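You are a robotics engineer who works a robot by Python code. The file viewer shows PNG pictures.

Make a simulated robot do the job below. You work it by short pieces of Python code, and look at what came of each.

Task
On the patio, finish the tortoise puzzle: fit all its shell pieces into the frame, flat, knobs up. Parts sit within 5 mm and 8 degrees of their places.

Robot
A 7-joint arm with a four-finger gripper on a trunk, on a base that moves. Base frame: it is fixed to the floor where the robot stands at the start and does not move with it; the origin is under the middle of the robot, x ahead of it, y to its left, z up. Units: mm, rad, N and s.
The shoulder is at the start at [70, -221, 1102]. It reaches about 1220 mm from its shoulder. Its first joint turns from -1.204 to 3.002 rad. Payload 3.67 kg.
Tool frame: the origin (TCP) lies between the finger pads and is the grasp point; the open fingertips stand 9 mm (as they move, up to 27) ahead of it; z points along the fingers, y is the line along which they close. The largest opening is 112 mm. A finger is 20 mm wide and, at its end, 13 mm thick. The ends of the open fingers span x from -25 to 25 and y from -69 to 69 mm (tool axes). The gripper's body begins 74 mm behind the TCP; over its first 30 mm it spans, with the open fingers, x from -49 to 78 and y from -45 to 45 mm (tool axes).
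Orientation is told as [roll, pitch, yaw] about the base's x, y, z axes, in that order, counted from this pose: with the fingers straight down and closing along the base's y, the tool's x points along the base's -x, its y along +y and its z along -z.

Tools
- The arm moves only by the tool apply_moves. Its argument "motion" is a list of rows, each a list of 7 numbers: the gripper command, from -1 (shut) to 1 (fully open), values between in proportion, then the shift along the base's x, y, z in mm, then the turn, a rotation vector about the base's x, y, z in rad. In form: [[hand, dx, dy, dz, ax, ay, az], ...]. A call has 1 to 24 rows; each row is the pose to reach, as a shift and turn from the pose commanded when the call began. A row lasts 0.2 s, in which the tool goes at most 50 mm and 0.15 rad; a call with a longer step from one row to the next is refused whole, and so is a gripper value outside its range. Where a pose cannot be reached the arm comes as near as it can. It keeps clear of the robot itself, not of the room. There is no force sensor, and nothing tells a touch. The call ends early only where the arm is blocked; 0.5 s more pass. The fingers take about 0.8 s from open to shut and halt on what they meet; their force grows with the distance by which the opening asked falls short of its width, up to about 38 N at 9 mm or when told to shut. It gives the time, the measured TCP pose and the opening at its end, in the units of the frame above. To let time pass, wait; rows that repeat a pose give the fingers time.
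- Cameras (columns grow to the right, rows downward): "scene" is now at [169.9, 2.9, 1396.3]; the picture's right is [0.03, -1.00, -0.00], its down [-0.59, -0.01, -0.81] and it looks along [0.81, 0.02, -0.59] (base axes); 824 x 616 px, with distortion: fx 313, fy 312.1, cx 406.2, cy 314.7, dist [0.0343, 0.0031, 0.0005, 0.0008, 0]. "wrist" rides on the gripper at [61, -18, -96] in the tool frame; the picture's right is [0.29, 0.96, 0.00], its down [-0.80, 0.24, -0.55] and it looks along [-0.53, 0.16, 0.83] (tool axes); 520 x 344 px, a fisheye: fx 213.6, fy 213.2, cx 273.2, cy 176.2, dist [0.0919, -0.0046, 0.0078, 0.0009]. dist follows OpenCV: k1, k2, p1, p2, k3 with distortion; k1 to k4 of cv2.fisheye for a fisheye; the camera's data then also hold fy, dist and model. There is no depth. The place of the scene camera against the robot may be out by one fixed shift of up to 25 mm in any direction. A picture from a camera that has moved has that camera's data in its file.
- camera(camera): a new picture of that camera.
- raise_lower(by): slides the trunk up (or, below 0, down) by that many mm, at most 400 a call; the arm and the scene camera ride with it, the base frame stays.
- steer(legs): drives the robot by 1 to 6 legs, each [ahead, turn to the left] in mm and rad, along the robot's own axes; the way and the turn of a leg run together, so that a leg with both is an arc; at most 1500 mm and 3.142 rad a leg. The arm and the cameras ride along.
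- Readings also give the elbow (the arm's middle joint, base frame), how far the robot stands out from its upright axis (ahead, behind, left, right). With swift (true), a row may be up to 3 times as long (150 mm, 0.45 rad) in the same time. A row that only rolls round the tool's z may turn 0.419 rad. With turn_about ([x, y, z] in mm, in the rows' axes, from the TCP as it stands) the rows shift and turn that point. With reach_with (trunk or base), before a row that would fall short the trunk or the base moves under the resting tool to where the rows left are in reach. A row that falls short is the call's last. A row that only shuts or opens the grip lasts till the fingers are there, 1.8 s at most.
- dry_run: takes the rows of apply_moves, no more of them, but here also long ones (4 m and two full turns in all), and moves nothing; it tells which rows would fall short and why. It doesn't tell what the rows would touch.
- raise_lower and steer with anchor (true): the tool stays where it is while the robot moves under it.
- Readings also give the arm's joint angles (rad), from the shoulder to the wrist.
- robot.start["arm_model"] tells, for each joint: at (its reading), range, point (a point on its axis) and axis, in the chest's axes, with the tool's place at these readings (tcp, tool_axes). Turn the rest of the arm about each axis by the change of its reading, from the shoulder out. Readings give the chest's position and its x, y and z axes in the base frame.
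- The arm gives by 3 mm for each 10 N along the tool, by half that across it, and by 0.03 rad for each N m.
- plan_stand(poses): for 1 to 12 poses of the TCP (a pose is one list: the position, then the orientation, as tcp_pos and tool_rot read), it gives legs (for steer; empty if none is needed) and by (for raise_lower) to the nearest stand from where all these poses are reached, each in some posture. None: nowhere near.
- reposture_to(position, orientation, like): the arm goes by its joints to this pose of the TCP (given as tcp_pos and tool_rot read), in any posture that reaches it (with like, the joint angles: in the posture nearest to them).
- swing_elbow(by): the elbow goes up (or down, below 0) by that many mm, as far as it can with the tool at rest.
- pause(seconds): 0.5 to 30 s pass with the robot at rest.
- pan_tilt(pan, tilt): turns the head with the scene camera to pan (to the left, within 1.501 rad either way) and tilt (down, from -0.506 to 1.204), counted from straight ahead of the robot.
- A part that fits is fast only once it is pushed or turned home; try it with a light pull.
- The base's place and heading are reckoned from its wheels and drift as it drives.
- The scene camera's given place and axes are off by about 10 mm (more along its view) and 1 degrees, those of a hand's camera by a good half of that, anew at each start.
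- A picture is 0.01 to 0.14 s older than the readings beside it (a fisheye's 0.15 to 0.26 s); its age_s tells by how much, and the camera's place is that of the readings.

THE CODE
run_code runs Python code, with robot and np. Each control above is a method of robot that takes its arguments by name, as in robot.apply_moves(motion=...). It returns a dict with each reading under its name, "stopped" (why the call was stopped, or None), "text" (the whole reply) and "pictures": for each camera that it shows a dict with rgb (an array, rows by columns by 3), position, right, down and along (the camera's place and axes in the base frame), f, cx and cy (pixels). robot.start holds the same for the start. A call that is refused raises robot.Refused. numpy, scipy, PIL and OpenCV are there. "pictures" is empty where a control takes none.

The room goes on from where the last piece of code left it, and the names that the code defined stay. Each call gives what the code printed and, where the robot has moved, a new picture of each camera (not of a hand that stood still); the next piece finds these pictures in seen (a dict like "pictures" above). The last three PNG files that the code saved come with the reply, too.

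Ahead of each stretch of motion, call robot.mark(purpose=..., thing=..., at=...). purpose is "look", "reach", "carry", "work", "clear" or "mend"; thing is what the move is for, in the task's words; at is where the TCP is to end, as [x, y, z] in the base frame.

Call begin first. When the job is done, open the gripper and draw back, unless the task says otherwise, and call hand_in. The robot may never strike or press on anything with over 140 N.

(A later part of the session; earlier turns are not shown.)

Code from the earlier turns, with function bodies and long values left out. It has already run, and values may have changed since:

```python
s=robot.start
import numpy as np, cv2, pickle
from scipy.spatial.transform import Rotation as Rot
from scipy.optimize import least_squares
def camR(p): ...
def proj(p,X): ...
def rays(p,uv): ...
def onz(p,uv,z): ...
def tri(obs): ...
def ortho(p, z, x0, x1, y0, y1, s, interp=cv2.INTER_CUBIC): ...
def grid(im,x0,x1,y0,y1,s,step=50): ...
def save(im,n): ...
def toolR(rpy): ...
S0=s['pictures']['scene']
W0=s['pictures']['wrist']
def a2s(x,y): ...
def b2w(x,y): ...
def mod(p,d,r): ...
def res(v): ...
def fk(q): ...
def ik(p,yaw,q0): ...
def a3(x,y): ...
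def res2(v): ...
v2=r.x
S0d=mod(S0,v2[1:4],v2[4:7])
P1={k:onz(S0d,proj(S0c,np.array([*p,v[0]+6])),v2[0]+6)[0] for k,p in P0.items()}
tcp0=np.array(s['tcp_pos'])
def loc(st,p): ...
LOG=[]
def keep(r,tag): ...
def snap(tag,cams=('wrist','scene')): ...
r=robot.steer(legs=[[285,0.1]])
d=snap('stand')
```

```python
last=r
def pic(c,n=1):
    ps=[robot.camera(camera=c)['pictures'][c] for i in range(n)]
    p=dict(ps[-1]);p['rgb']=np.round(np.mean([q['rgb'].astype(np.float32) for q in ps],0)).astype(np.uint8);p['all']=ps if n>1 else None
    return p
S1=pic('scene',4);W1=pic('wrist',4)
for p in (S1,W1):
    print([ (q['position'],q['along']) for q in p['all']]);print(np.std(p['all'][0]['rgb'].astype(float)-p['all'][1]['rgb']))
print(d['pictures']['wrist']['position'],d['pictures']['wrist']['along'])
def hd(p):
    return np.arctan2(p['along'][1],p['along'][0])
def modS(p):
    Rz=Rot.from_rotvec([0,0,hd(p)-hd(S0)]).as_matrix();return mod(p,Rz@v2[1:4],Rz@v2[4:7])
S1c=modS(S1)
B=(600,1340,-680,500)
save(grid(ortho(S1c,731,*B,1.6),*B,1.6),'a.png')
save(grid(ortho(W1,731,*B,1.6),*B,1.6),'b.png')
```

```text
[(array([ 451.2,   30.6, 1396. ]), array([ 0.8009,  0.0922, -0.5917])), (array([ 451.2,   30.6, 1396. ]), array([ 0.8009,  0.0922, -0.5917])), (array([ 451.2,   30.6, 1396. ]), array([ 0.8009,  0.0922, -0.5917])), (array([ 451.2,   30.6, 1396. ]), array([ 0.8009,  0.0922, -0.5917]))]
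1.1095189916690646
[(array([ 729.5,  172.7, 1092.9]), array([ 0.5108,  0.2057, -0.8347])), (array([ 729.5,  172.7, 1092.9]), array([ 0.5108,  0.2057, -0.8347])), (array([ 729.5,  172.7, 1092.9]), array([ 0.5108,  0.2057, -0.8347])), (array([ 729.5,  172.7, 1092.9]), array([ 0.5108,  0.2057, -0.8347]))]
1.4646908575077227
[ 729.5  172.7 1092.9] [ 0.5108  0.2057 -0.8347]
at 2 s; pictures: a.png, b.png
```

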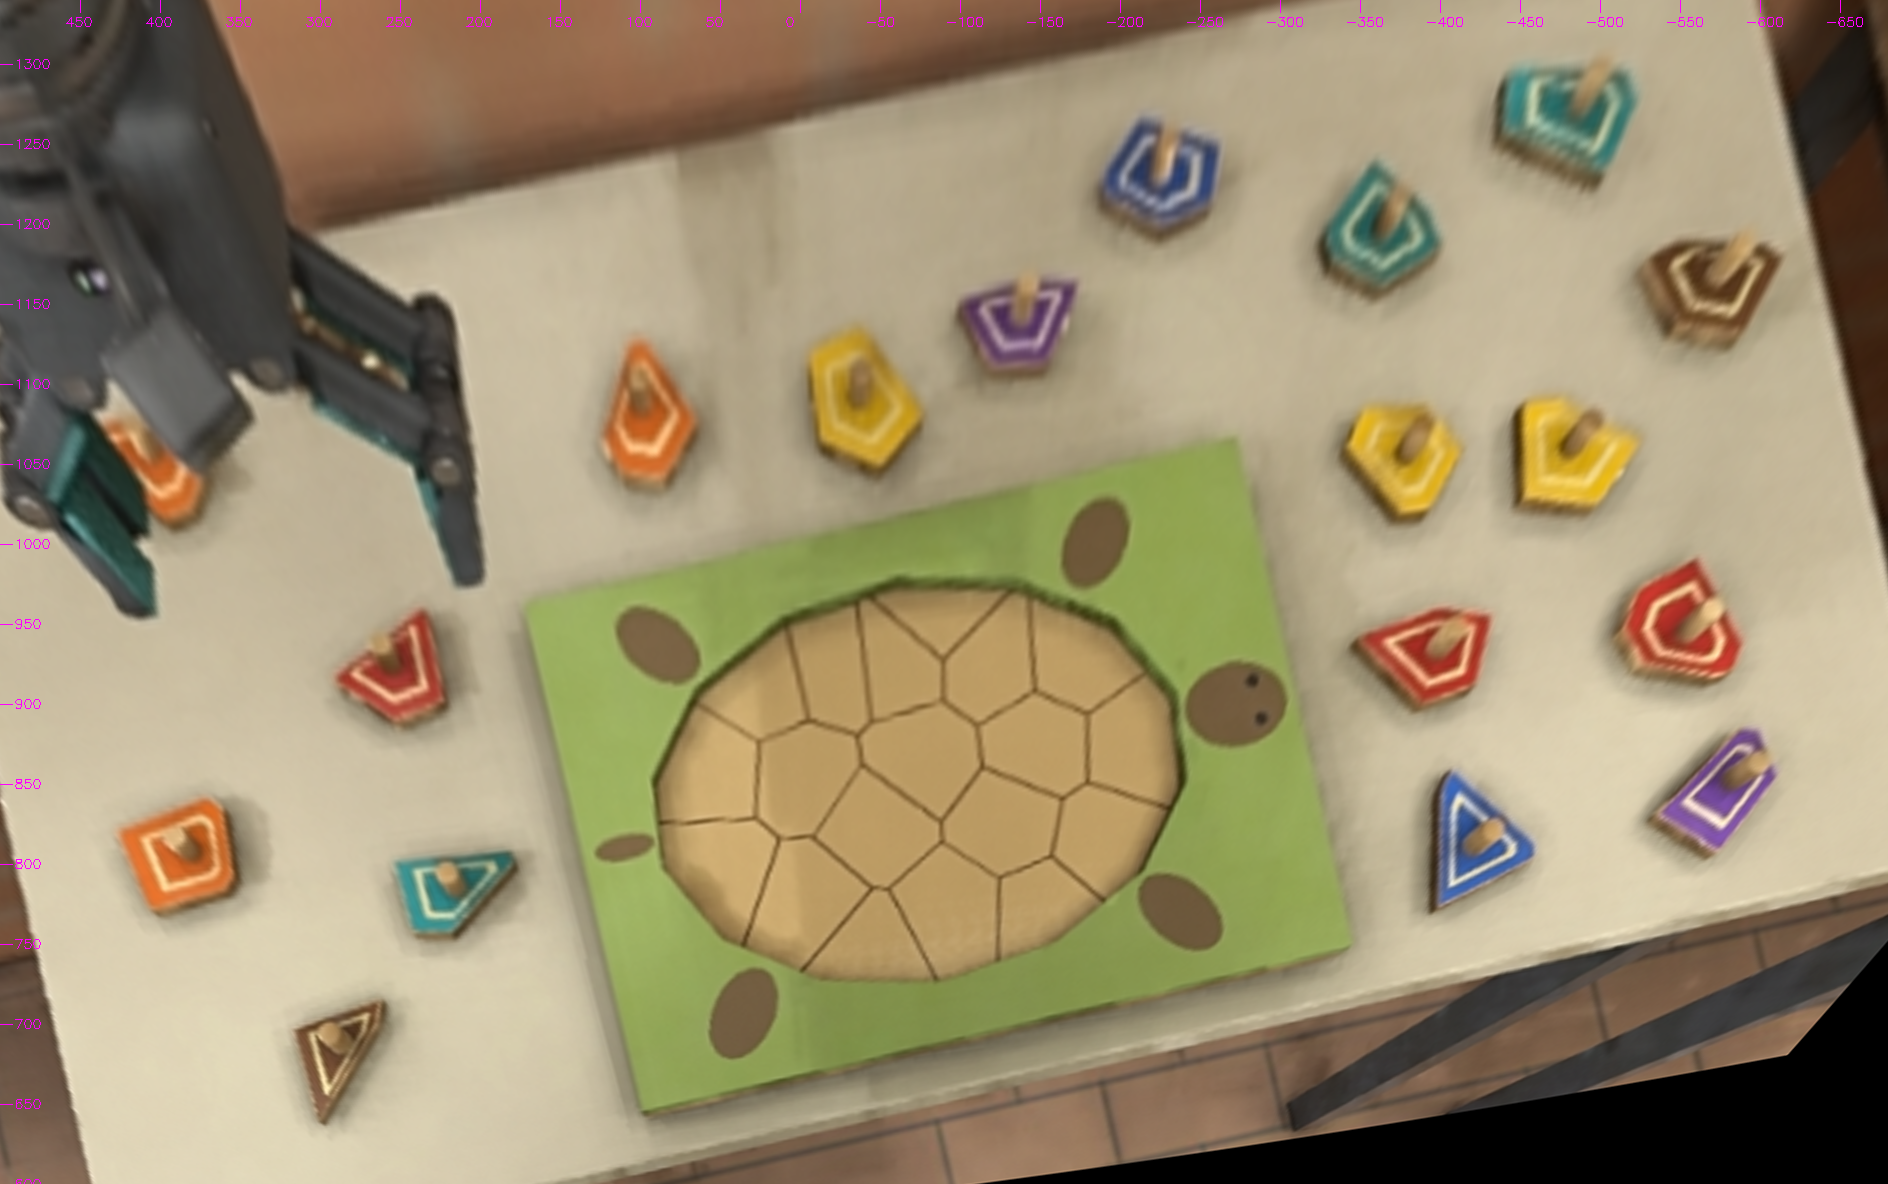

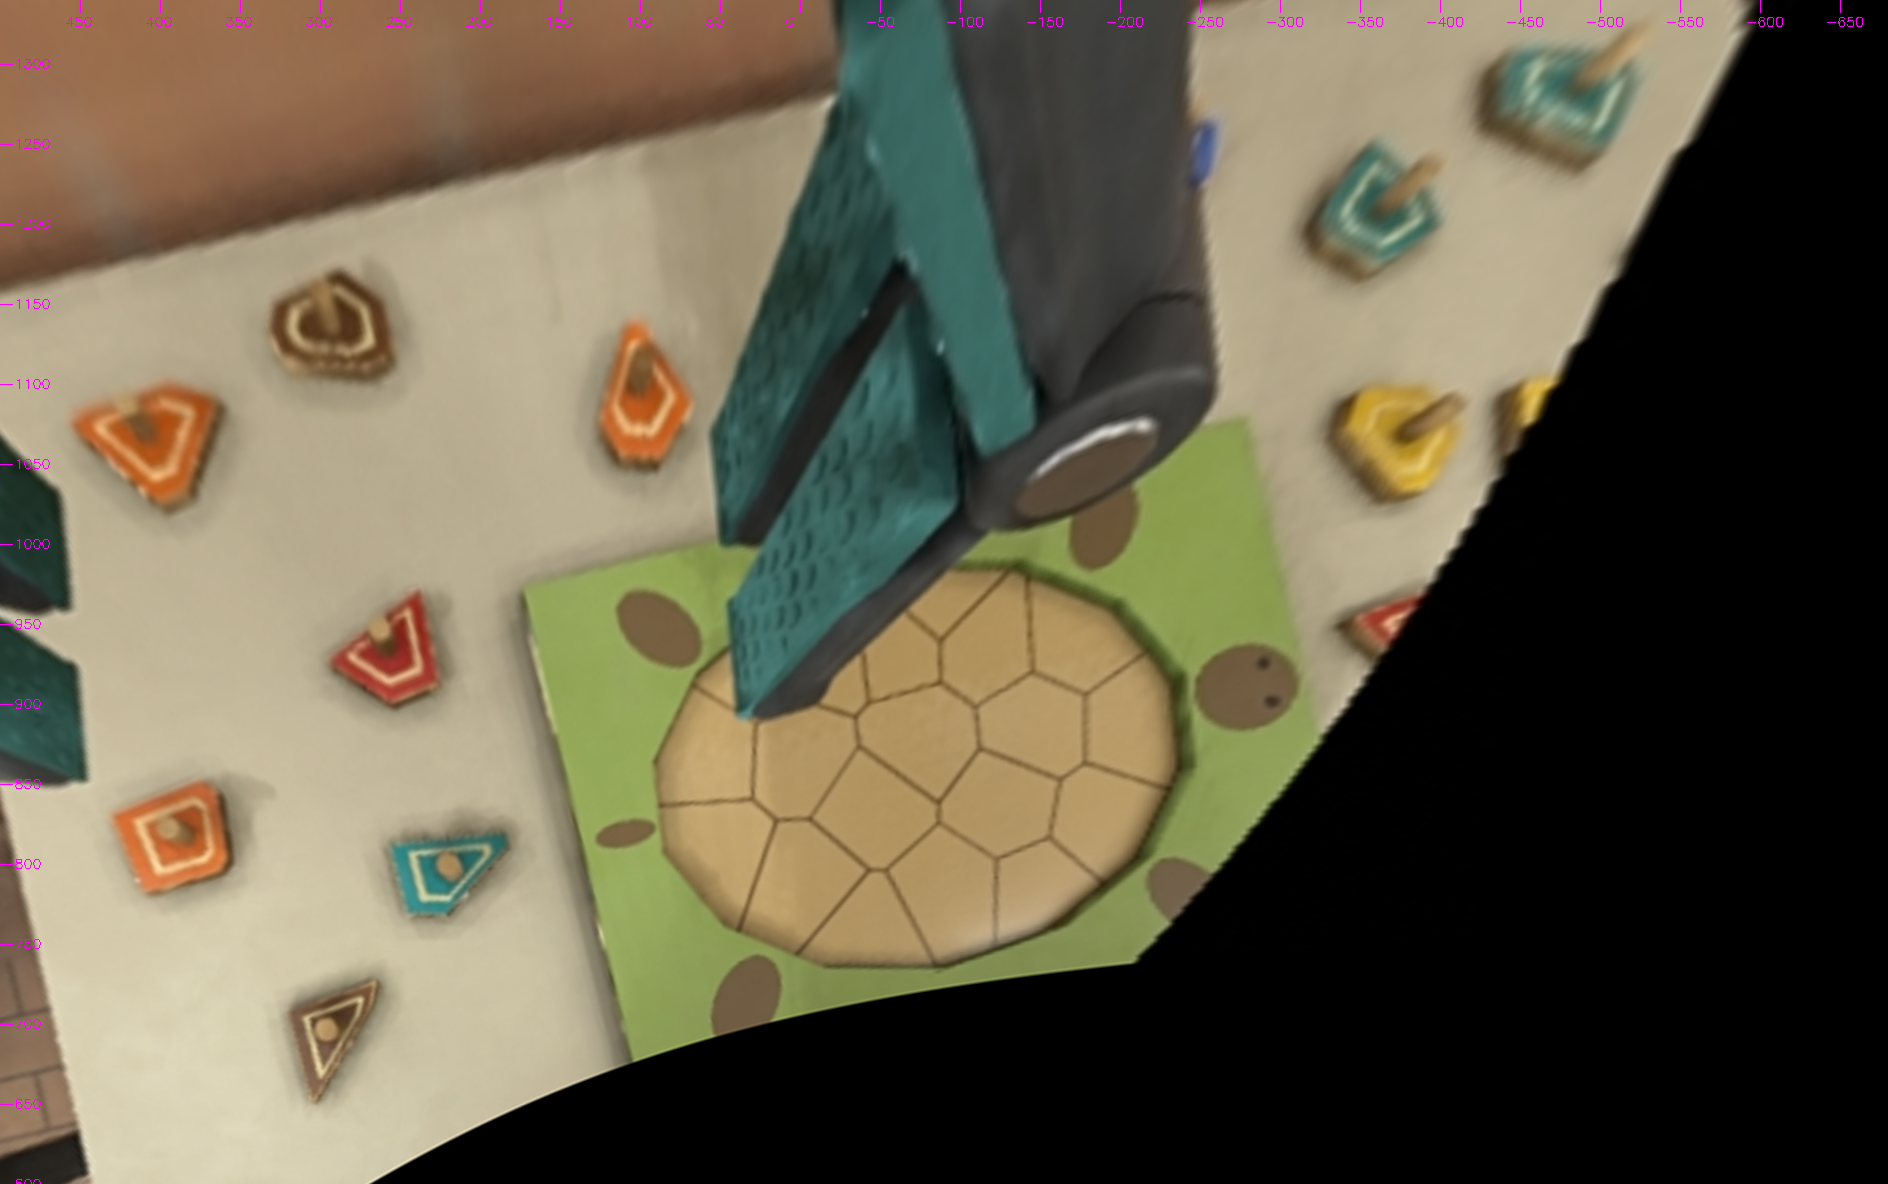

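```python
def o2w(c,r): return np.array([1340-r/1.6,500-c/1.6])
Vp=dict(A=(759,741),B=(808,720),C=(857,735),D=(872,720),E=(943,701),F=(943,660),G=(978,724),H=(1035,690),I=(1088,713),J=(1088,783),K=(1062,798),L=(983,768),M=(941,821),N=(941,843),O=(1000,877),P=(1052,857),Q=(889,889),R=(873,888),S=(815,836),T=(779,838),U=(756,818),V=(863,767),
b1=(659,822),b2=(698,703),b3=(788,626),b4=(858,601),b5=(873,595),b6=(1012,590),b7=(1029,595),b8=(1148,672),b9=(1172,807),b10=(1106,903),b11=(999,964),b12=(937,984),b13=(800,974),b14=(742,950),
o1=(655,785),o2=(698,697),o3=(782,627),o4=(897,587),o5=(1018,590),o6=(1113,628),o7=(1172,699),o8=(1182,785),o9=(1140,876),o10=(1055,945),o11=(940,984),o12=(820,982),o13=(722,943),o14=(664,870))
V={k:o2w(*p) for k,p in Vp.items()}
SL={1:'b1 o1 b2 A U',2:'b2 o2 o3 b3 B A',3:'b3 b4 D C B',4:'b4 b5 F E D',5:'b5 o4 b6 F',6:'b6 o5 b7 H G E F',7:'b7 o6 b8 I H',8:'b8 o7 o8 b9 J I',9:'b9 o9 b10 P K J',10:'b10 o10 b11 O P',11:'b11 o11 b12 Q N O',12:'b12 o12 b13 R Q',13:'b13 b14 T S R',14:'b14 o13 o14 b1 U T',15:'A B C V S T U',16:'C D E G L M V',17:'G H I J K L',18:'L K P O N M',19:'V M N Q R S'}
SL={k:v.split() for k,v in SL.items()}
PP={1:[(294,1029),(384,1001),(386,1012),(324,1121)],2:[(395,861),(511,852),(515,869),(452,936),(413,935)],3:[(121,830),(210,797),(225,806),(239,868),(233,888),(157,912)],
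4:[(338,677),(424,609),(447,706),(403,724)],5:[(74,417),(166,383),(219,398),(193,490),(165,505)],6:[(272,320),(300,283),(340,270),(378,297),(393,355),(378,370),(290,368),(272,340)],
7:[(632,340),(647,342),(696,418),(663,483),(635,485),(610,470),(603,438)],8:[(810,352),(860,326),(921,411),(876,468),(820,436)],9:[(958,300),(1020,278),(1078,279),(1043,367),(985,366)],
10:[(1140,117),(1218,140),(1221,175),(1208,207),(1160,230),(1101,195),(1102,180)],11:[(1377,160),(1425,195),(1440,240),(1377,288),(1325,258),(1323,237)],12:[(1510,67),(1620,62),(1637,100),(1600,177),(1500,135)],
13:[(1644,268),(1680,238),(1765,238),(1781,258),(1727,341),(1675,332)],14:[(1346,448),(1368,406),(1428,404),(1461,448),(1420,513),(1400,514)],15:[(1520,405),(1562,397),(1638,436),(1595,508),(1520,503)],
16:[(1357,640),(1440,607),(1490,614),(1470,688),(1421,706)],17:[(1697,560),(1742,640),(1722,678),(1660,675),(1628,650),(1620,628),(1635,592)],18:[(1450,770),(1532,842),(1532,856),(1435,910),(1437,790)],19:[(1655,810),(1743,729),(1758,730),(1775,770),(1710,852)]}
PP={k:np.array([o2w(*p) for p in v]) for k,v in PP.items()}
def cen(P):
    x,y=P.T;x2,y2=np.roll(x,-1),np.roll(y,-1);c=x*y2-x2*y;A=c.sum()/2
    return np.array([((x+x2)*c).sum(),((y+y2)*c).sum()])/(6*A),A
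def R2(a): return np.array([[np.cos(a),-np.sin(a)],[np.sin(a),np.cos(a)]])
ang=np.arange(360)*np.pi/180;U=np.stack([np.cos(ang),np.sin(ang)],1)
def radial(P):
    c,A=cen(P);Q=P-c;e=np.roll(Q,-1,0)-Q;n=np.stack([e[:,1],-e[:,0]],1)*np.sign(A);n/=np.linalg.norm(n,axis=1)[:,None];d=(n*Q).sum(1)
    t=U@n.T;return np.where(t>1e-6,d/np.maximum(t,1e-6),1e9).min(1)
from scipy.optimize import linear_sum_assignment
C=np.zeros((19,19));AN=C.copy();GP=C.copy();EE={}
for i in range(19):
    a=radial(PP[i+1])
    for j in range(19):
        b=radial(np.array([V[k] for k in SL[j+1]]))
        D=np.array([b-np.roll(a,t) for t in range(360)]);e=np.sqrt(((D-1.5)**2).mean(1));t=e.argmin();C[i,j]=e[t];AN[i,j]=(t+180)%360-180;GP[i,j]=D[t].mean();EE[i,j]=e
ri,ci=linear_sum_assignment(C**2)
M={}
for i,j in zip(ri,ci):
    o=np.argsort(C[i])[:3];e=EE[i,j];t=e.argmin();e2=np.roll(e,-t)[30:-30].min()
    M[i+1]=(j+1,np.radians(AN[i,j]))
    print('P',i+1,'slot',j+1,'turn',AN[i,j],'err %.2f gap %.1f altrot %.2f'%(C[i,j],GP[i,j],e2),[(k+1,round(C[i,k],2)) for k in o])
```

```text
P 1 slot 5 turn 119.0 err 1.26 gap 0.4 altrot 8.26 [(np.int64(5), np.float64(1.26)), (np.int64(10), np.float64(5.4)), (np.int64(4), np.float64(5.48))]
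P 2 slot 4 turn 91.0 err 1.65 gap 0.1 altrot 7.67 [(np.int64(4), np.float64(1.65)), (np.int64(10), np.float64(3.22)), (np.int64(12), np.float64(3.4))]
P 3 slot 19 turn -57.0 err 1.83 gap -0.1 altrot 3.01 [(np.int64(19), np.float64(1.83)), (np.int64(9), np.float64(2.57)), (np.int64(18), np.float64(3.09))]
P 4 slot 2 turn 1.0 err 2.02 gap 0.9 altrot 3.93 [(np.int64(2), np.float64(2.02)), (np.int64(10), np.float64(3.4)), (np.int64(12), np.float64(3.85))]
P 5 slot 14 turn 113.0 err 2.12 gap 0.5 altrot 4.14 [(np.int64(14), np.float64(2.12)), (np.int64(16), np.float64(3.45)), (np.int64(1), np.float64(4.18))]
P 6 slot 15 turn 58.0 err 2.14 gap 0.4 altrot 4.10 [(np.int64(15), np.float64(2.14)), (np.int64(16), np.float64(2.66)), (np.int64(8), np.float64(2.79))]
P 7 slot 6 turn -27.0 err 2.41 gap -0.5 altrot 5.78 [(np.int64(6), np.float64(2.41)), (np.int64(15), np.float64(4.08)), (np.int64(8), np.float64(4.24))]
P 8 slot 11 turn 173.0 err 1.29 gap 1.7 altrot 4.58 [(np.int64(11), np.float64(1.29)), (np.int64(13), np.float64(3.13)), (np.int64(16), np.float64(3.48))]
P 9 slot 10 turn -160.0 err 2.68 gap -0.9 altrot 4.94 [(np.int64(10), np.float64(2.68)), (np.int64(17), np.float64(2.92)), (np.int64(2), np.float64(3.06))]
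P 10 slot 18 turn -5.0 err 2.42 gap -0.6 altrot 3.62 [(np.int64(18), np.float64(2.42)), (np.int64(16), np.float64(3.24)), (np.int64(19), np.float64(3.38))]
P 11 slot 8 turn -137.0 err 2.82 gap 0.8 altrot 4.91 [(np.int64(19), np.float64(2.54)), (np.int64(8), np.float64(2.82)), (np.int64(11), np.float64(2.99))]
P 12 slot 13 turn 72.0 err 3.58 gap -1.4 altrot 6.65 [(np.int64(13), np.float64(3.58)), (np.int64(11), np.float64(3.75)), (np.int64(16), np.float64(5.0))]
P 13 slot 16 turn 139.0 err 2.69 gap 0.3 altrot 4.71 [(np.int64(16), np.float64(2.69)), (np.int64(15), np.float64(3.42)), (np.int64(14), np.float64(3.44))]
P 14 slot 17 turn 31.0 err 1.51 gap 0.9 altrot 3.67 [(np.int64(17), np.float64(1.51)), (np.int64(9), np.float64(2.29)), (np.int64(1), np.float64(2.63))]
P 15 slot 1 turn 88.0 err 3.36 gap -1.3 altrot 5.05 [(np.int64(9), np.float64(3.17)), (np.int64(1), np.float64(3.36)), (np.int64(16), np.float64(3.54))]
P 16 slot 7 turn -43.0 err 1.26 gap 0.9 altrot 4.99 [(np.int64(7), np.float64(1.26)), (np.int64(8), np.float64(2.41)), (np.int64(17), np.float64(2.42))]
P 17 slot 9 turn -51.0 err 3.18 gap -0.9 altrot 3.76 [(np.int64(16), np.float64(1.92)), (np.int64(9), np.float64(3.18)), (np.int64(11), np.float64(3.28))]
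P 18 slot 12 turn 90.0 err 2.24 gap -0.6 altrot 4.88 [(np.int64(12), np.float64(2.24)), (np.int64(7), np.float64(3.91)), (np.int64(1), np.float64(4.16))]
P 19 slot 3 turn -127.0 err 1.73 gap 2.0 altrot 4.21 [(np.int64(3), np.float64(1.73)), (np.int64(6), np.float64(4.52)), (np.int64(4), np.float64(4.8))]
at 2 s; pictures: none, as the robot has not moved
```

```python
def tile(ims,nc):
    while len(ims)%nc: ims.append(np.zeros_like(ims[0]))
    return np.vstack([np.hstack(ims[i:i+nc]) for i in range(0,len(ims),nc)])
def crop(p,c,z,h=55,s=3.5,lab=None,polys=()):
    im=ortho(p,z,c[0]-h,c[0]+h,c[1]-h,c[1]+h,s,cv2.INTER_LANCZOS4)[:int(2*h*s)-1,:int(2*h*s)-1].copy()
    for P,col in polys:
        q=np.stack([(c[1]+h-P[:,1])*s,(c[0]+h-P[:,0])*s],1)
        cv2.polylines(im,[np.round(q*16).astype(np.int32)],True,col,1,cv2.LINE_AA,4)
    if lab is not None: cv2.putText(im,str(lab),(5,20),0,0.6,(0,0,0),2)
    return im
ims=[crop(W1 if k in(5,6) else S1c,cen(PP[k])[0],731,lab=k) for k in PP]
save(tile(ims,5),'a.png')
ims=[crop(W1,cen(PP[k])[0]+[10,0],731,lab=k,s=5) for k in (1,2,3,4,5,7)]
save(tile(ims,3),'b.png')
```

```text
at 2 s; pictures: a.png, b.png
```

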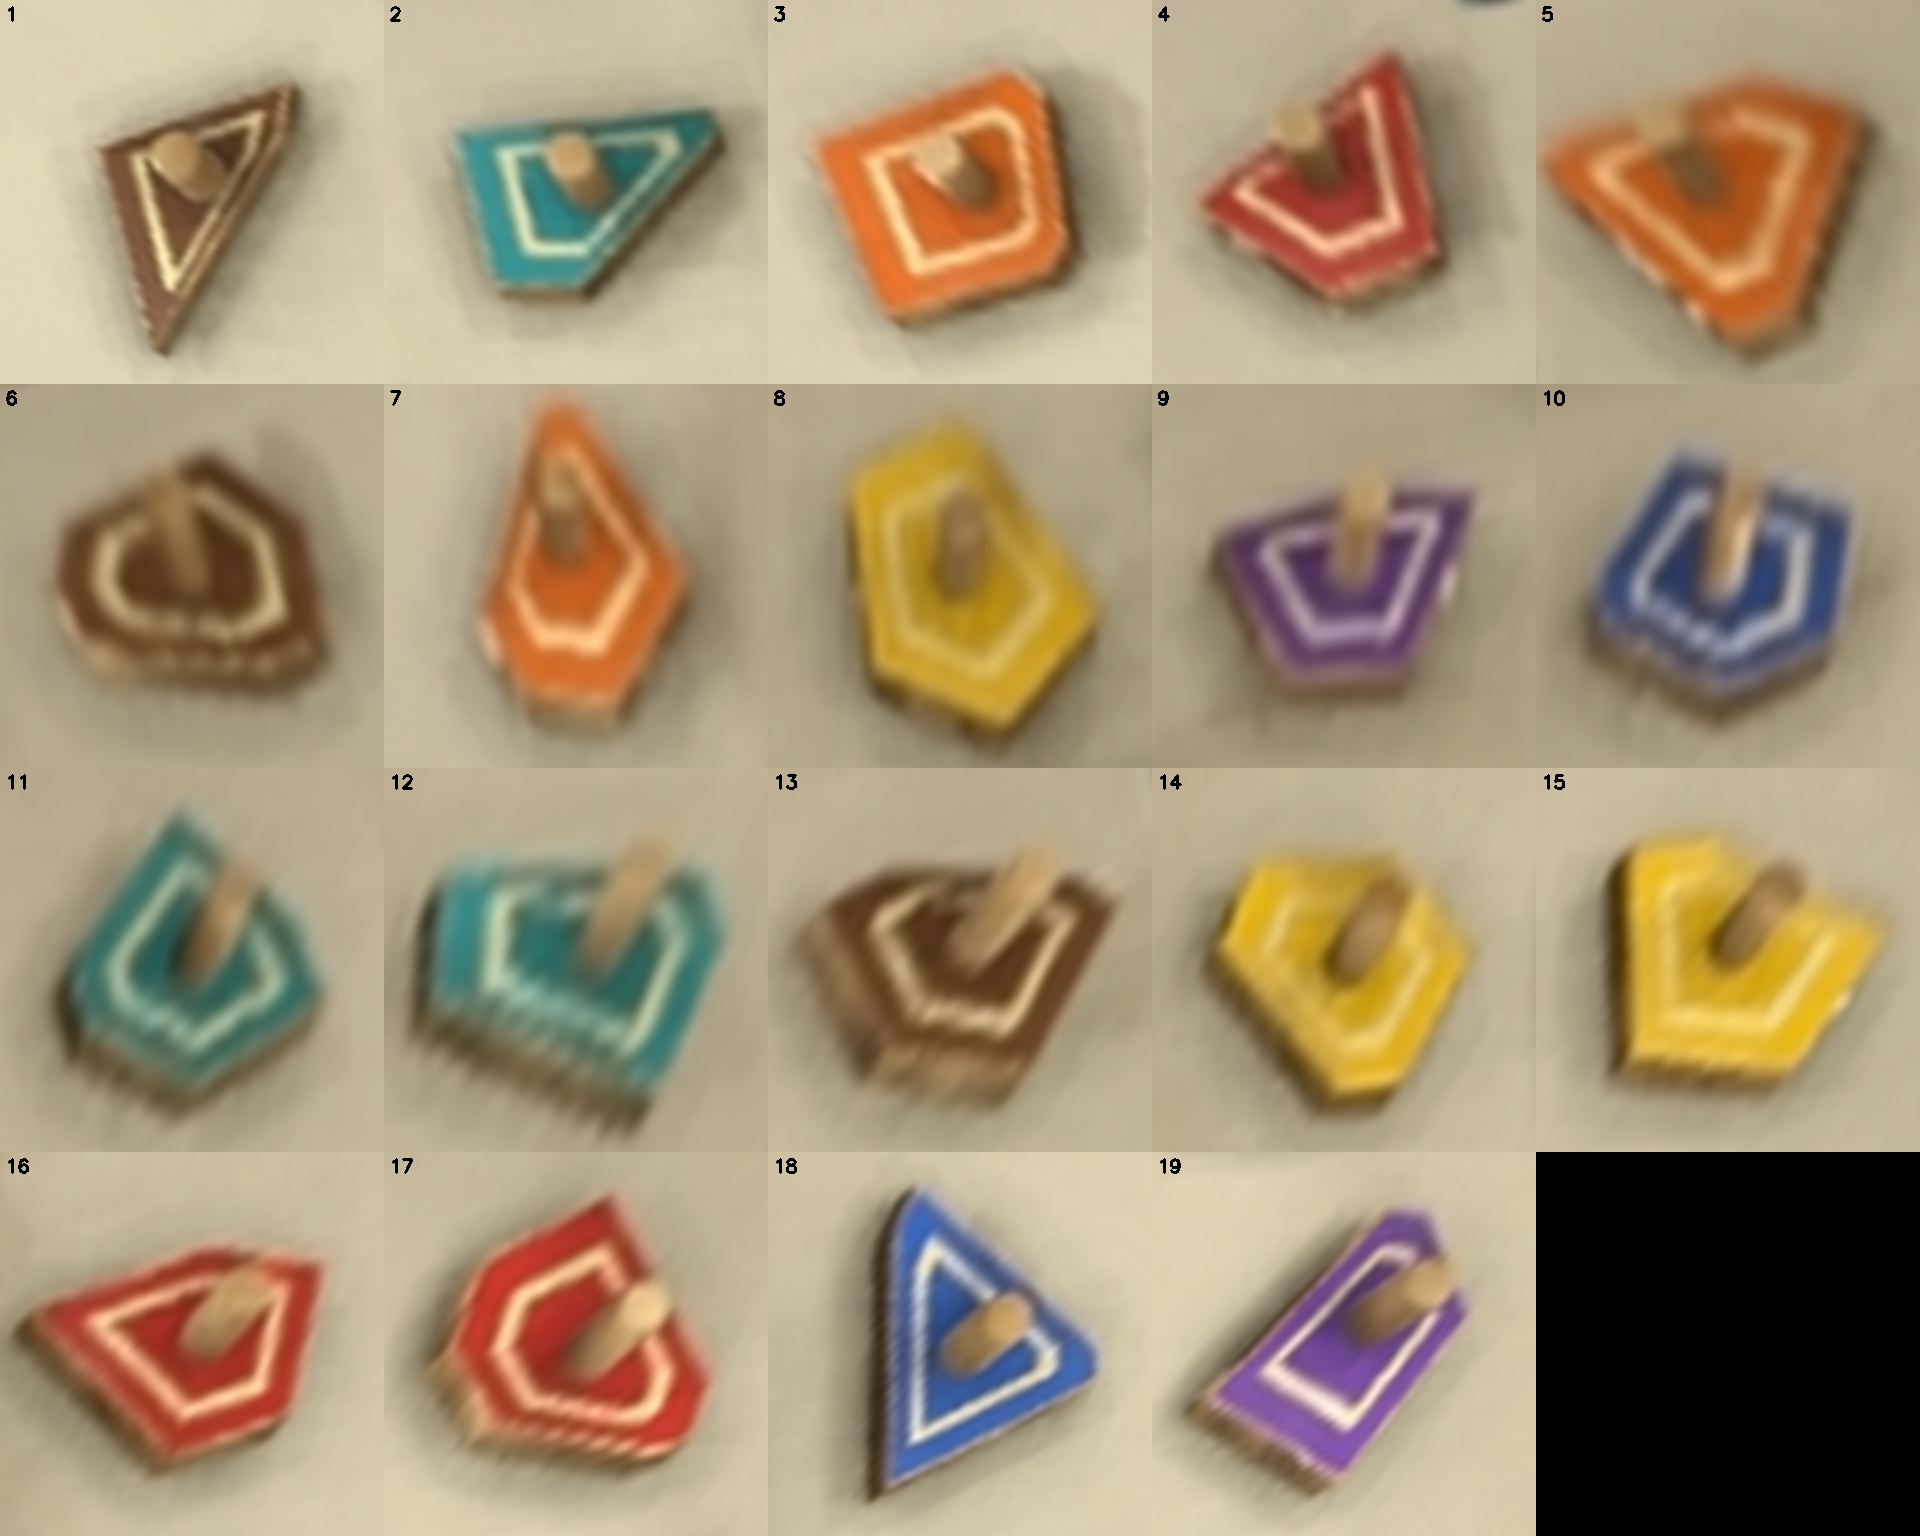

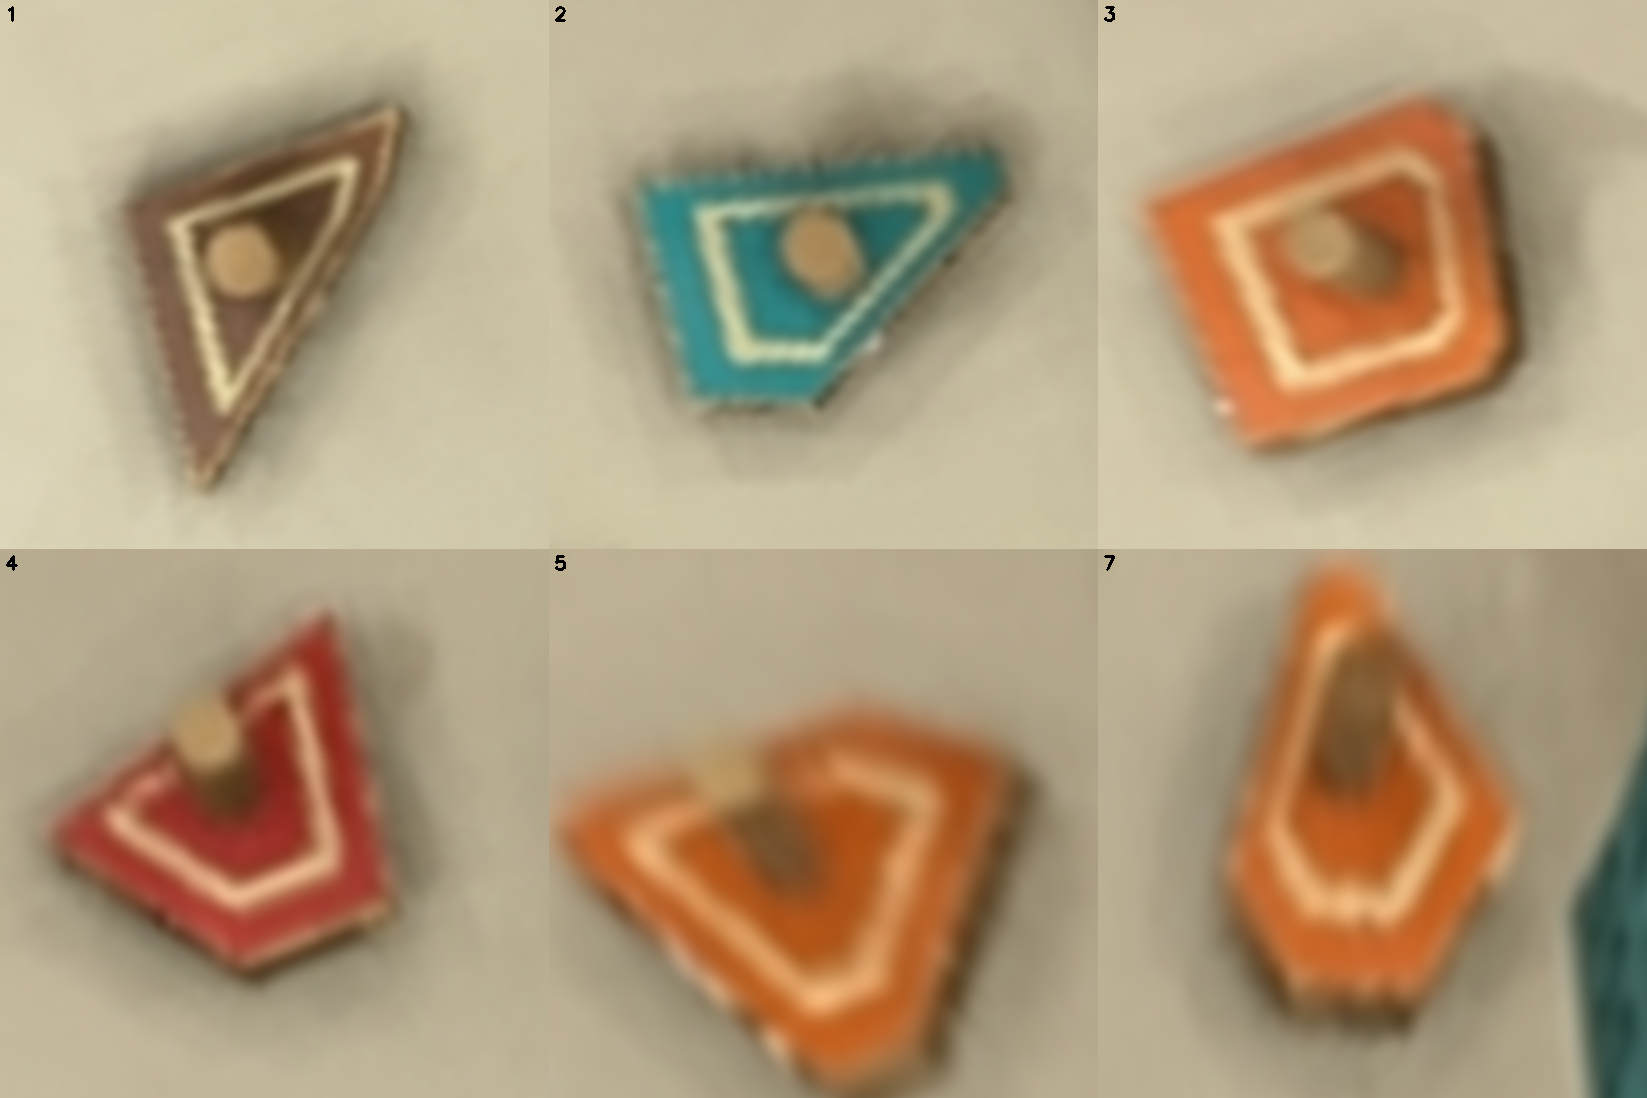

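```python
Rt=toolR(s['tool_rot']);print(Rt.T@(W0['position']-np.array(s['tcp_pos'])),camR(W0)@Rt)
Rt1=toolR(last['tool_rot']);print(Rt1.T@(W1['position']-np.array(last['tcp_pos'])),camR(W1)@Rt1)
def zoom(p,u0,v0,w,h,k,pts=(),col=(255,0,255)):
    im=cv2.resize(p['rgb'][v0:v0+h,u0:u0+w],None,fx=k,fy=k,interpolation=cv2.INTER_CUBIC)
    for u,v_ in pts: cv2.circle(im,(int(round(((u-u0+.5)*k-.5)*16)),int(round(((v_-v0+.5)*k-.5)*16))),40,col,1,cv2.LINE_AA,4)
    return im
TP=np.array([[x,y,9] for y in(-56,56) for x in (25,5,-5,-25)],float)
uv=proj(W0,np.array(s['tcp_pos'])+TP@Rt.T);print(uv.round(1))
g=lambda im:(255*(im/255.)**0.6).astype(np.uint8)
save(g(np.hstack([zoom(W0,120,100,70,130,10,uv),zoom(W0,325,150,70,130,10,uv)])),'a.png')
save(g(np.hstack([zoom(W1,120,100,70,130,10,uv),zoom(W1,325,150,70,130,10,uv)])),'b.png')
```

```text
[ 60.1836699  -16.26428368 -95.91631224] [[ 0.28921429  0.95726377  0.00107723]
 [-0.79694238  0.24140014 -0.55372269]
 [-0.53031871  0.15928603  0.83270044]]
[ 60.2061665  -18.00930813 -94.33786268] [[ 2.88683997e-01  9.57424297e-01  5.15929212e-04]
 [-7.97753206e-01  2.40837621e-01 -5.52799297e-01]
 [-5.29387733e-01  1.59172727e-01  8.33314269e-01]]
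[[178.5  98.3]
 [175.2 133.2]
 [174.2 148.8]
 [173.  176.5]
 [374.5 154.6]
 [358.6 181.5]
 [351.2 193.6]
 [337.4 215.3]]
at 2 s; pictures: a.png, b.png
```

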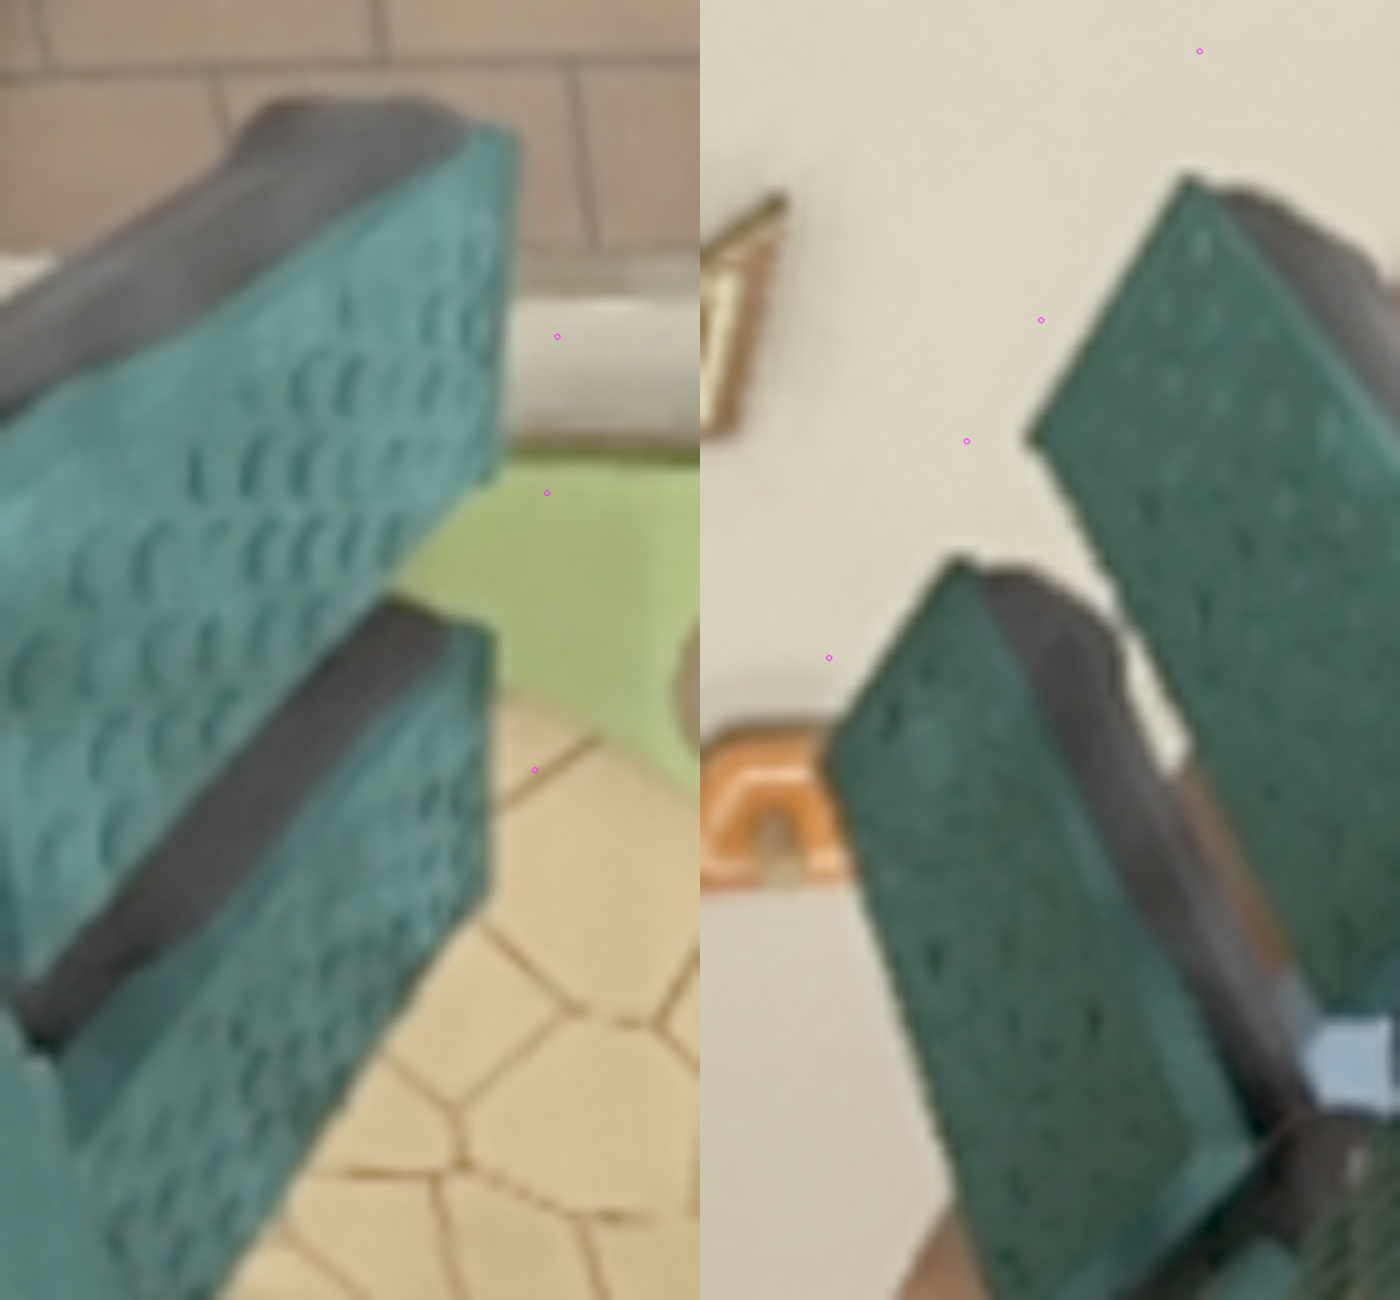

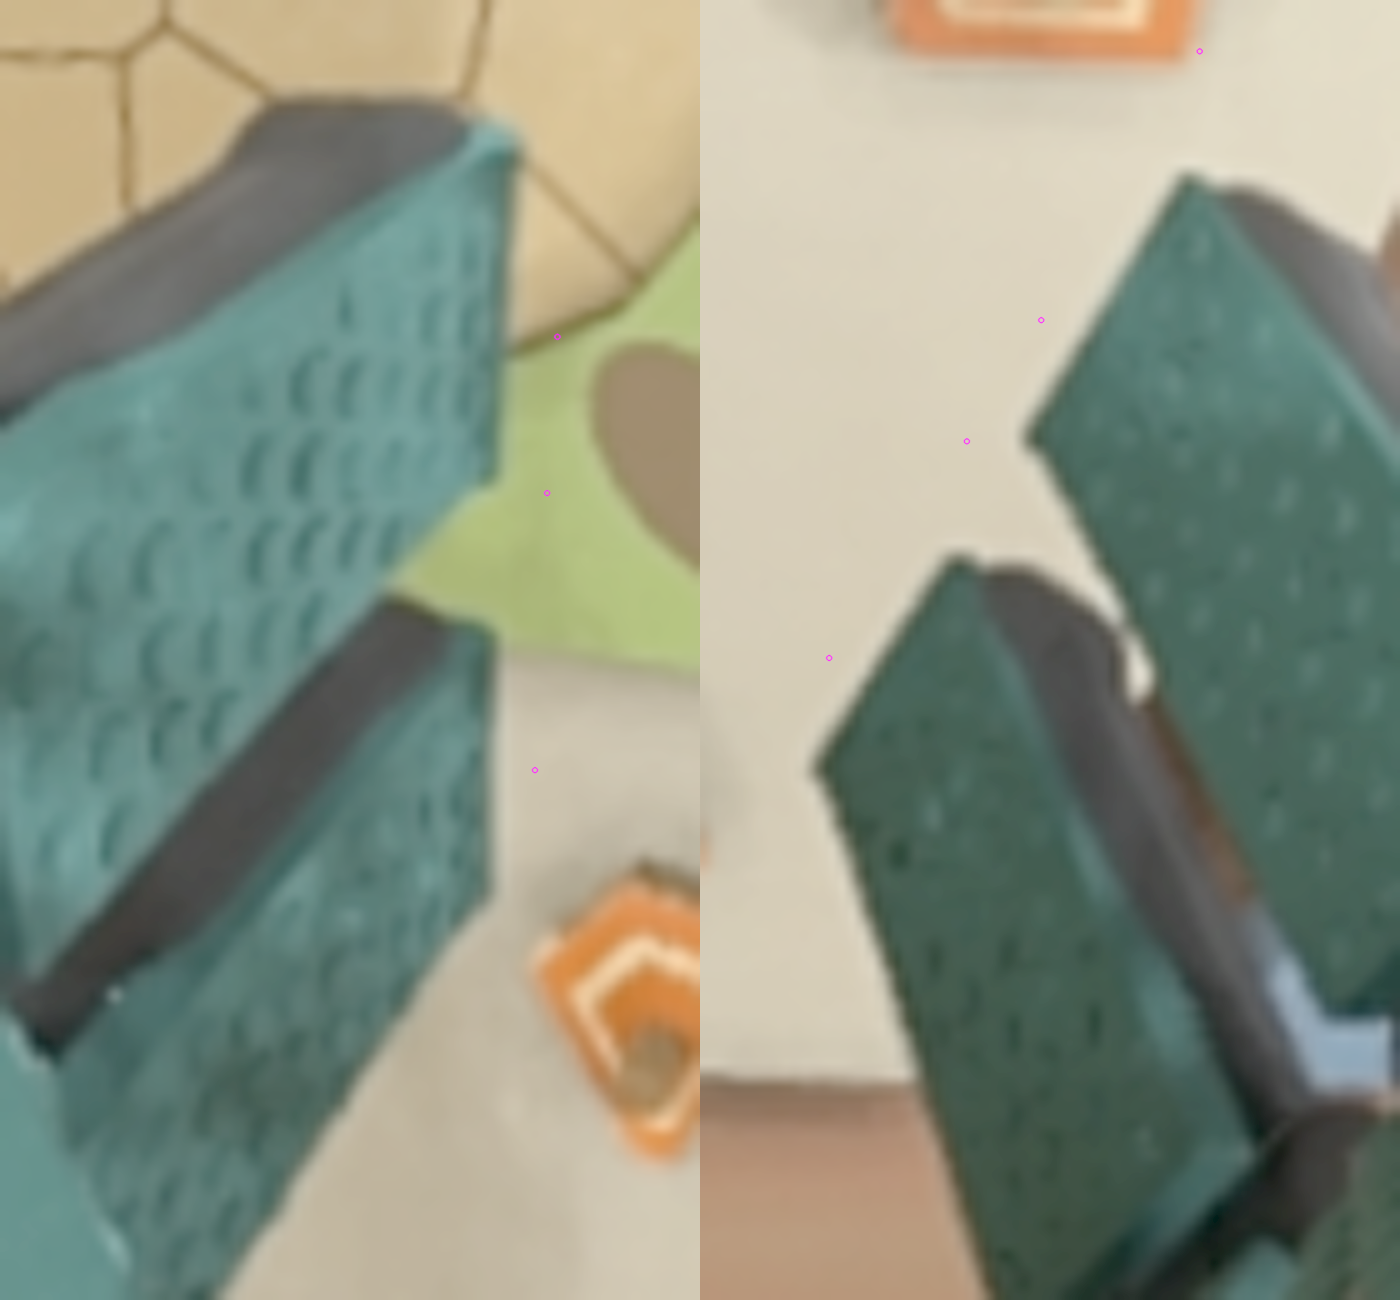

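```python
zp=[(520,133),(497,485),(497,630),(491,897),(1187,171),(1022,440),(953,553),(811,768)]
obs_tip=np.array([((x+.5)/10-.5+120,(y+.5)/10-.5+100) if x<700 else ((x-700+.5)/10-.5+325,(y+.5)/10-.5+150) for x,y in zp])
RCT=(camR(W0)@Rt+camR(W1)@Rt1)/2;u_,_,vt=np.linalg.svd(RCT);RCT=u_@vt  # cam<-tool nominal
TCT=np.array([60.6,-18,-95.7])
def toolcam(he):
    R=Rot.from_rotvec(he[3:6]).as_matrix()@RCT.T # tool<-cam
    q={k:W0[k] for k in('f','fy','cx','cy','dist','model')};q.update(position=TCT+he[:3],right=R[:,0],down=R[:,1],along=R[:,2]);return q
def rt(v):
    TP=np.array([[x,y,v[6]] for y in(-v[7],v[7]) for x in (v[8],v[9],-v[9],-v[8])],float)
    return np.r_[(proj(toolcam(v),TP)-obs_tip).ravel()/0.4,v[:3]/6,v[3:6]/0.012,(v[6]-9)/0.5,(v[7]-56)/0.3,(v[8]-25)/.5,(v[9]-5)/1]
r=least_squares(rt,np.r_[np.zeros(6),9,56,25,5]);print(r.x.round(4),r.fun.round(1));print(np.sqrt(np.diag(np.linalg.inv(r.jac.T@r.jac))).round(4));he0=r.x[:6].copy()
```

```text
[ 5.12900e+00  2.32580e+00  5.65750e+00 -3.20000e-03  1.10000e-03
  7.80000e-03  8.96070e+00  5.60294e+01  2.49021e+01  4.71140e+00] [-0.3 -0.2  0.5 -0.5 -0.5 -0.5  0.5  1.  -0.4  0.3  0.2  0.3 -0.3  0.1
  0.4 -0.4  0.9  0.4  0.9 -0.3  0.1  0.7 -0.1  0.1 -0.2 -0.3]
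[0.8112 0.9864 0.8904 0.006  0.0072 0.0037 0.4983 0.2893 0.1974 0.1379]
at 2 s; pictures: none, as the robot has not moved
```

```python
from scipy.ndimage import map_coordinates
def toolpose(p):
    R=camR(p).T@RCT; return p['position']-R@TCT,R
def setcam(p,pos,R):
    q={k:p[k] for k in('f','fy','cx','cy','dist','model','rgb')};q.update(position=pos,right=R[:,0],down=R[:,1],along=R[:,2]);return q
def corrW(p,he,n=np.zeros(6)):
    t,R=toolpose(p);R=Rot.from_rotvec(n[3:]).as_matrix()@R;t=t+n[:3]
    return setcam(p,t+R@(TCT+he[:3]),R@Rot.from_rotvec(he[3:6]).as_matrix()@RCT.T)
def corrS(p,se,n=np.zeros(6)):
    R=camR(p).T
    return setcam(p,p['position']+R@se[:3]+n[:3],Rot.from_rotvec(n[3:]).as_matrix()@R@Rot.from_rotvec(se[3:]).as_matrix())
se0=np.r_[camR(S0)@v2[1:4],camR(S0)@v2[4:7]]
EDG=set()
for k,vs in SL.items():
    for a,b in zip(vs,vs[1:]+vs[:1]):
        if a[0].isupper() or b[0].isupper(): EDG.add(tuple(sorted((a,b))))
EDG=sorted(EDG);print(len(EDG))
def samp(img,uv): return np.stack([map_coordinates(img[...,c].astype(np.float32),[uv[...,1],uv[...,0]],order=1,mode='nearest') for c in range(img.shape[2])],-1)
def upimg(p):
    return cv2.resize(p['rgb'].astype(np.float32),None,fx=4,fy=4,interpolation=cv2.INTER_CUBIC)
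UP={}
def sampu(p,uv):
    k=id(p['rgb'])
    if k not in UP:
        if len(UP)>6: UP.pop(next(iter(UP)))
        UP[k]=(p['rgb'],upimg(p))
    u=((uv+.5)*4-.5).astype(np.float32);sh=u.shape[:-1];u=u.reshape(sh[0],-1,2)
    return cv2.remap(UP[k][1],u[...,0],u[...,1],cv2.INTER_LINEAR,borderMode=cv2.BORDER_CONSTANT).reshape(sh+(3,))
def segpts(c,A,B,step,margin):
    L=np.linalg.norm(B-A);pl=np.linalg.norm(proj(c,B)-proj(c,A))
    if L<=2*margin: return None
    n=int(min(200,max(1,pl*(L-2*margin)/L/step)));t=margin/L+(1-2*margin/L)*(np.arange(n)+.5)/n
    X=A+(B-A)*t[:,None];uv=proj(c,X);d=proj(c,X+(B-A)/L*0.1)-uv;d/=np.linalg.norm(d,axis=1)[:,None]
    nr=np.stack([-d[:,1],d[:,0]],1);h,w=c['rgb'].shape[:2]
    ok=(uv[:,0]>5)&(uv[:,0]<w-6)&(uv[:,1]>5)&(uv[:,1]<h-6)
    if not ok.any(): return None
    return X[ok],uv[ok],d[ok],nr[ok]
def istan(c):
    r,g,b=c[...,0],c[...,1],c[...,2]
    return (r>70)&(g/(r+1)>0.72)&(g/(r+1)<0.91)&(b/(r+1)>0.40)&(b/(r+1)<0.68)
def darkridge(c,A,B,srch=2.0,step=2.5,margin=3):
    o=segpts(c,A,B,step,margin)
    if o is None: return np.zeros((0,2))
    X,uv,d,nr=o;hw=2.25
    ts=np.arange(-srch-hw,srch+hw+.01,.25)
    pr=np.mean([sampu(c,uv[:,None]+ts[None,:,None]*nr[:,None]+a*d[:,None]) for a in(-.8,0,.8)],0)
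    L=pr[...,:2].mean(-1);m=int(hw*4);out=[]
    for i in range(len(uv)):
        l=L[i];rr=(l[:-2*m]+l[2*m:])/2-l[m:-m];j=rr.argmax()
        if j==0 or j==len(rr)-1: continue
        a,b=l[j],l[j+2*m]
        if rr[j]<0.06*(a+b)/2 or abs(a-b)>0.6*rr[j] or not(istan(pr[i,j]) and istan(pr[i,j+2*m])): continue
        w=np.linspace(a,b,2*m+1)-l[j:j+2*m+1];w=np.maximum(w-0.25*w.max(),0)
        out.append(uv[i]+nr[i]*(w*ts[j:j+2*m+1]).sum()/w.sum())
    return np.array(out).reshape(-1,2)
# coarse alignment from hand-picked junctions
Wp=dict(E=(940,683),F=(941,638),G=(976,707),H=(1033,672),I=(1085,694),J=(1085,763),K=(1060,779),L=(980,749),M=(939,802),N=(939,824),O=(997,858),P=(1049,838),S=(811,818),T=(776,820),U=(753,799),V=(859,747))
oS=np.array([proj(S1c,np.r_[V[k],731]) for k in Wp]);oW=np.array([proj(W1,np.r_[o2w(*Wp[k]),731]) for k in Wp])
ex=[((526,603),(524,589),8),((1237,437),(1247,417),8),((338,677),(331,660),8),((424,609),(419,590),8),((121,830),(113,816),8),((294,1029),(290,1012),8),((324,1121),(315,1101),8),((1377,160),(1376,141),8),((1461,448),(1461,436),8),((696,418),(692,404),8)]
oS=np.vstack([oS]+[proj(S1c,np.r_[o2w(*a),731]) for a,b,h in ex]);oW=np.vstack([oW]+[proj(W1,np.r_[o2w(*b),731]) for a,b,h in ex]);hh=np.r_[np.zeros(16),[8]*10]
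def rs(v):
    cS=corrS(S1,v[1:7]);cW=corrW(W1,v[7:13]);X=onz(cW,oW,v[0]+hh)
    return np.r_[(proj(cS,X)-oS).ravel()/.5,(v[1:4]-se0[:3])/8,(v[4:7]-se0[3:])/.01,(v[7:10]-he0[:3])/1,(v[10:13]-he0[3:])/.006,(v[0]-726)/8]
r=least_squares(rs,np.r_[726,se0,he0]);print(r.x.round(4),se0.round(4),np.std(r.fun));print(np.sqrt(np.diag(np.linalg.inv(r.jac.T@r.jac))).round(4))
ZF=r.x[0];se=r.x[1:7].copy();he=r.x[7:13].copy()
cS=corrS(S1,se);cW=corrW(W1,he)
V={k:onz(cS,proj(S1c,np.r_[p,731]),ZF)[0,:2] for k,p in V.items()}
ims=[]
for c,box in((cS,(370,395,180,135,7)),(cW,(45,0,180,135,7))):
    pts=np.vstack([darkridge(c,np.r_[V[a],ZF],np.r_[V[b],ZF]) for a,b in EDG]);print(len(pts));ims.append(zoom(c,*box,pts))
save(ims[0],'a.png');save(ims[1],'b.png')
```

```text
40
[ 7.181118e+02  3.035700e+01 -2.053500e+00  1.269520e+01 -5.100000e-03
  6.300000e-03 -2.700000e-03  5.263100e+00  2.451000e+00  5.565700e+00
 -9.200000e-03 -9.000000e-04  8.700000e-03] [ 2.21286e+01  4.47650e+00  7.13510e+00  4.50000e-03  1.58000e-02
 -2.03000e-02] 1.1021367746422892
[5.2741e+00 3.6986e+00 3.2656e+00 5.8461e+00 4.6000e-03 5.4000e-03
 4.3000e-03 9.9470e-01 9.9390e-01 9.8530e-01 2.7000e-03 3.8000e-03
 5.1000e-03]
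244
237
at 2 s; pictures: a.png, b.png
```

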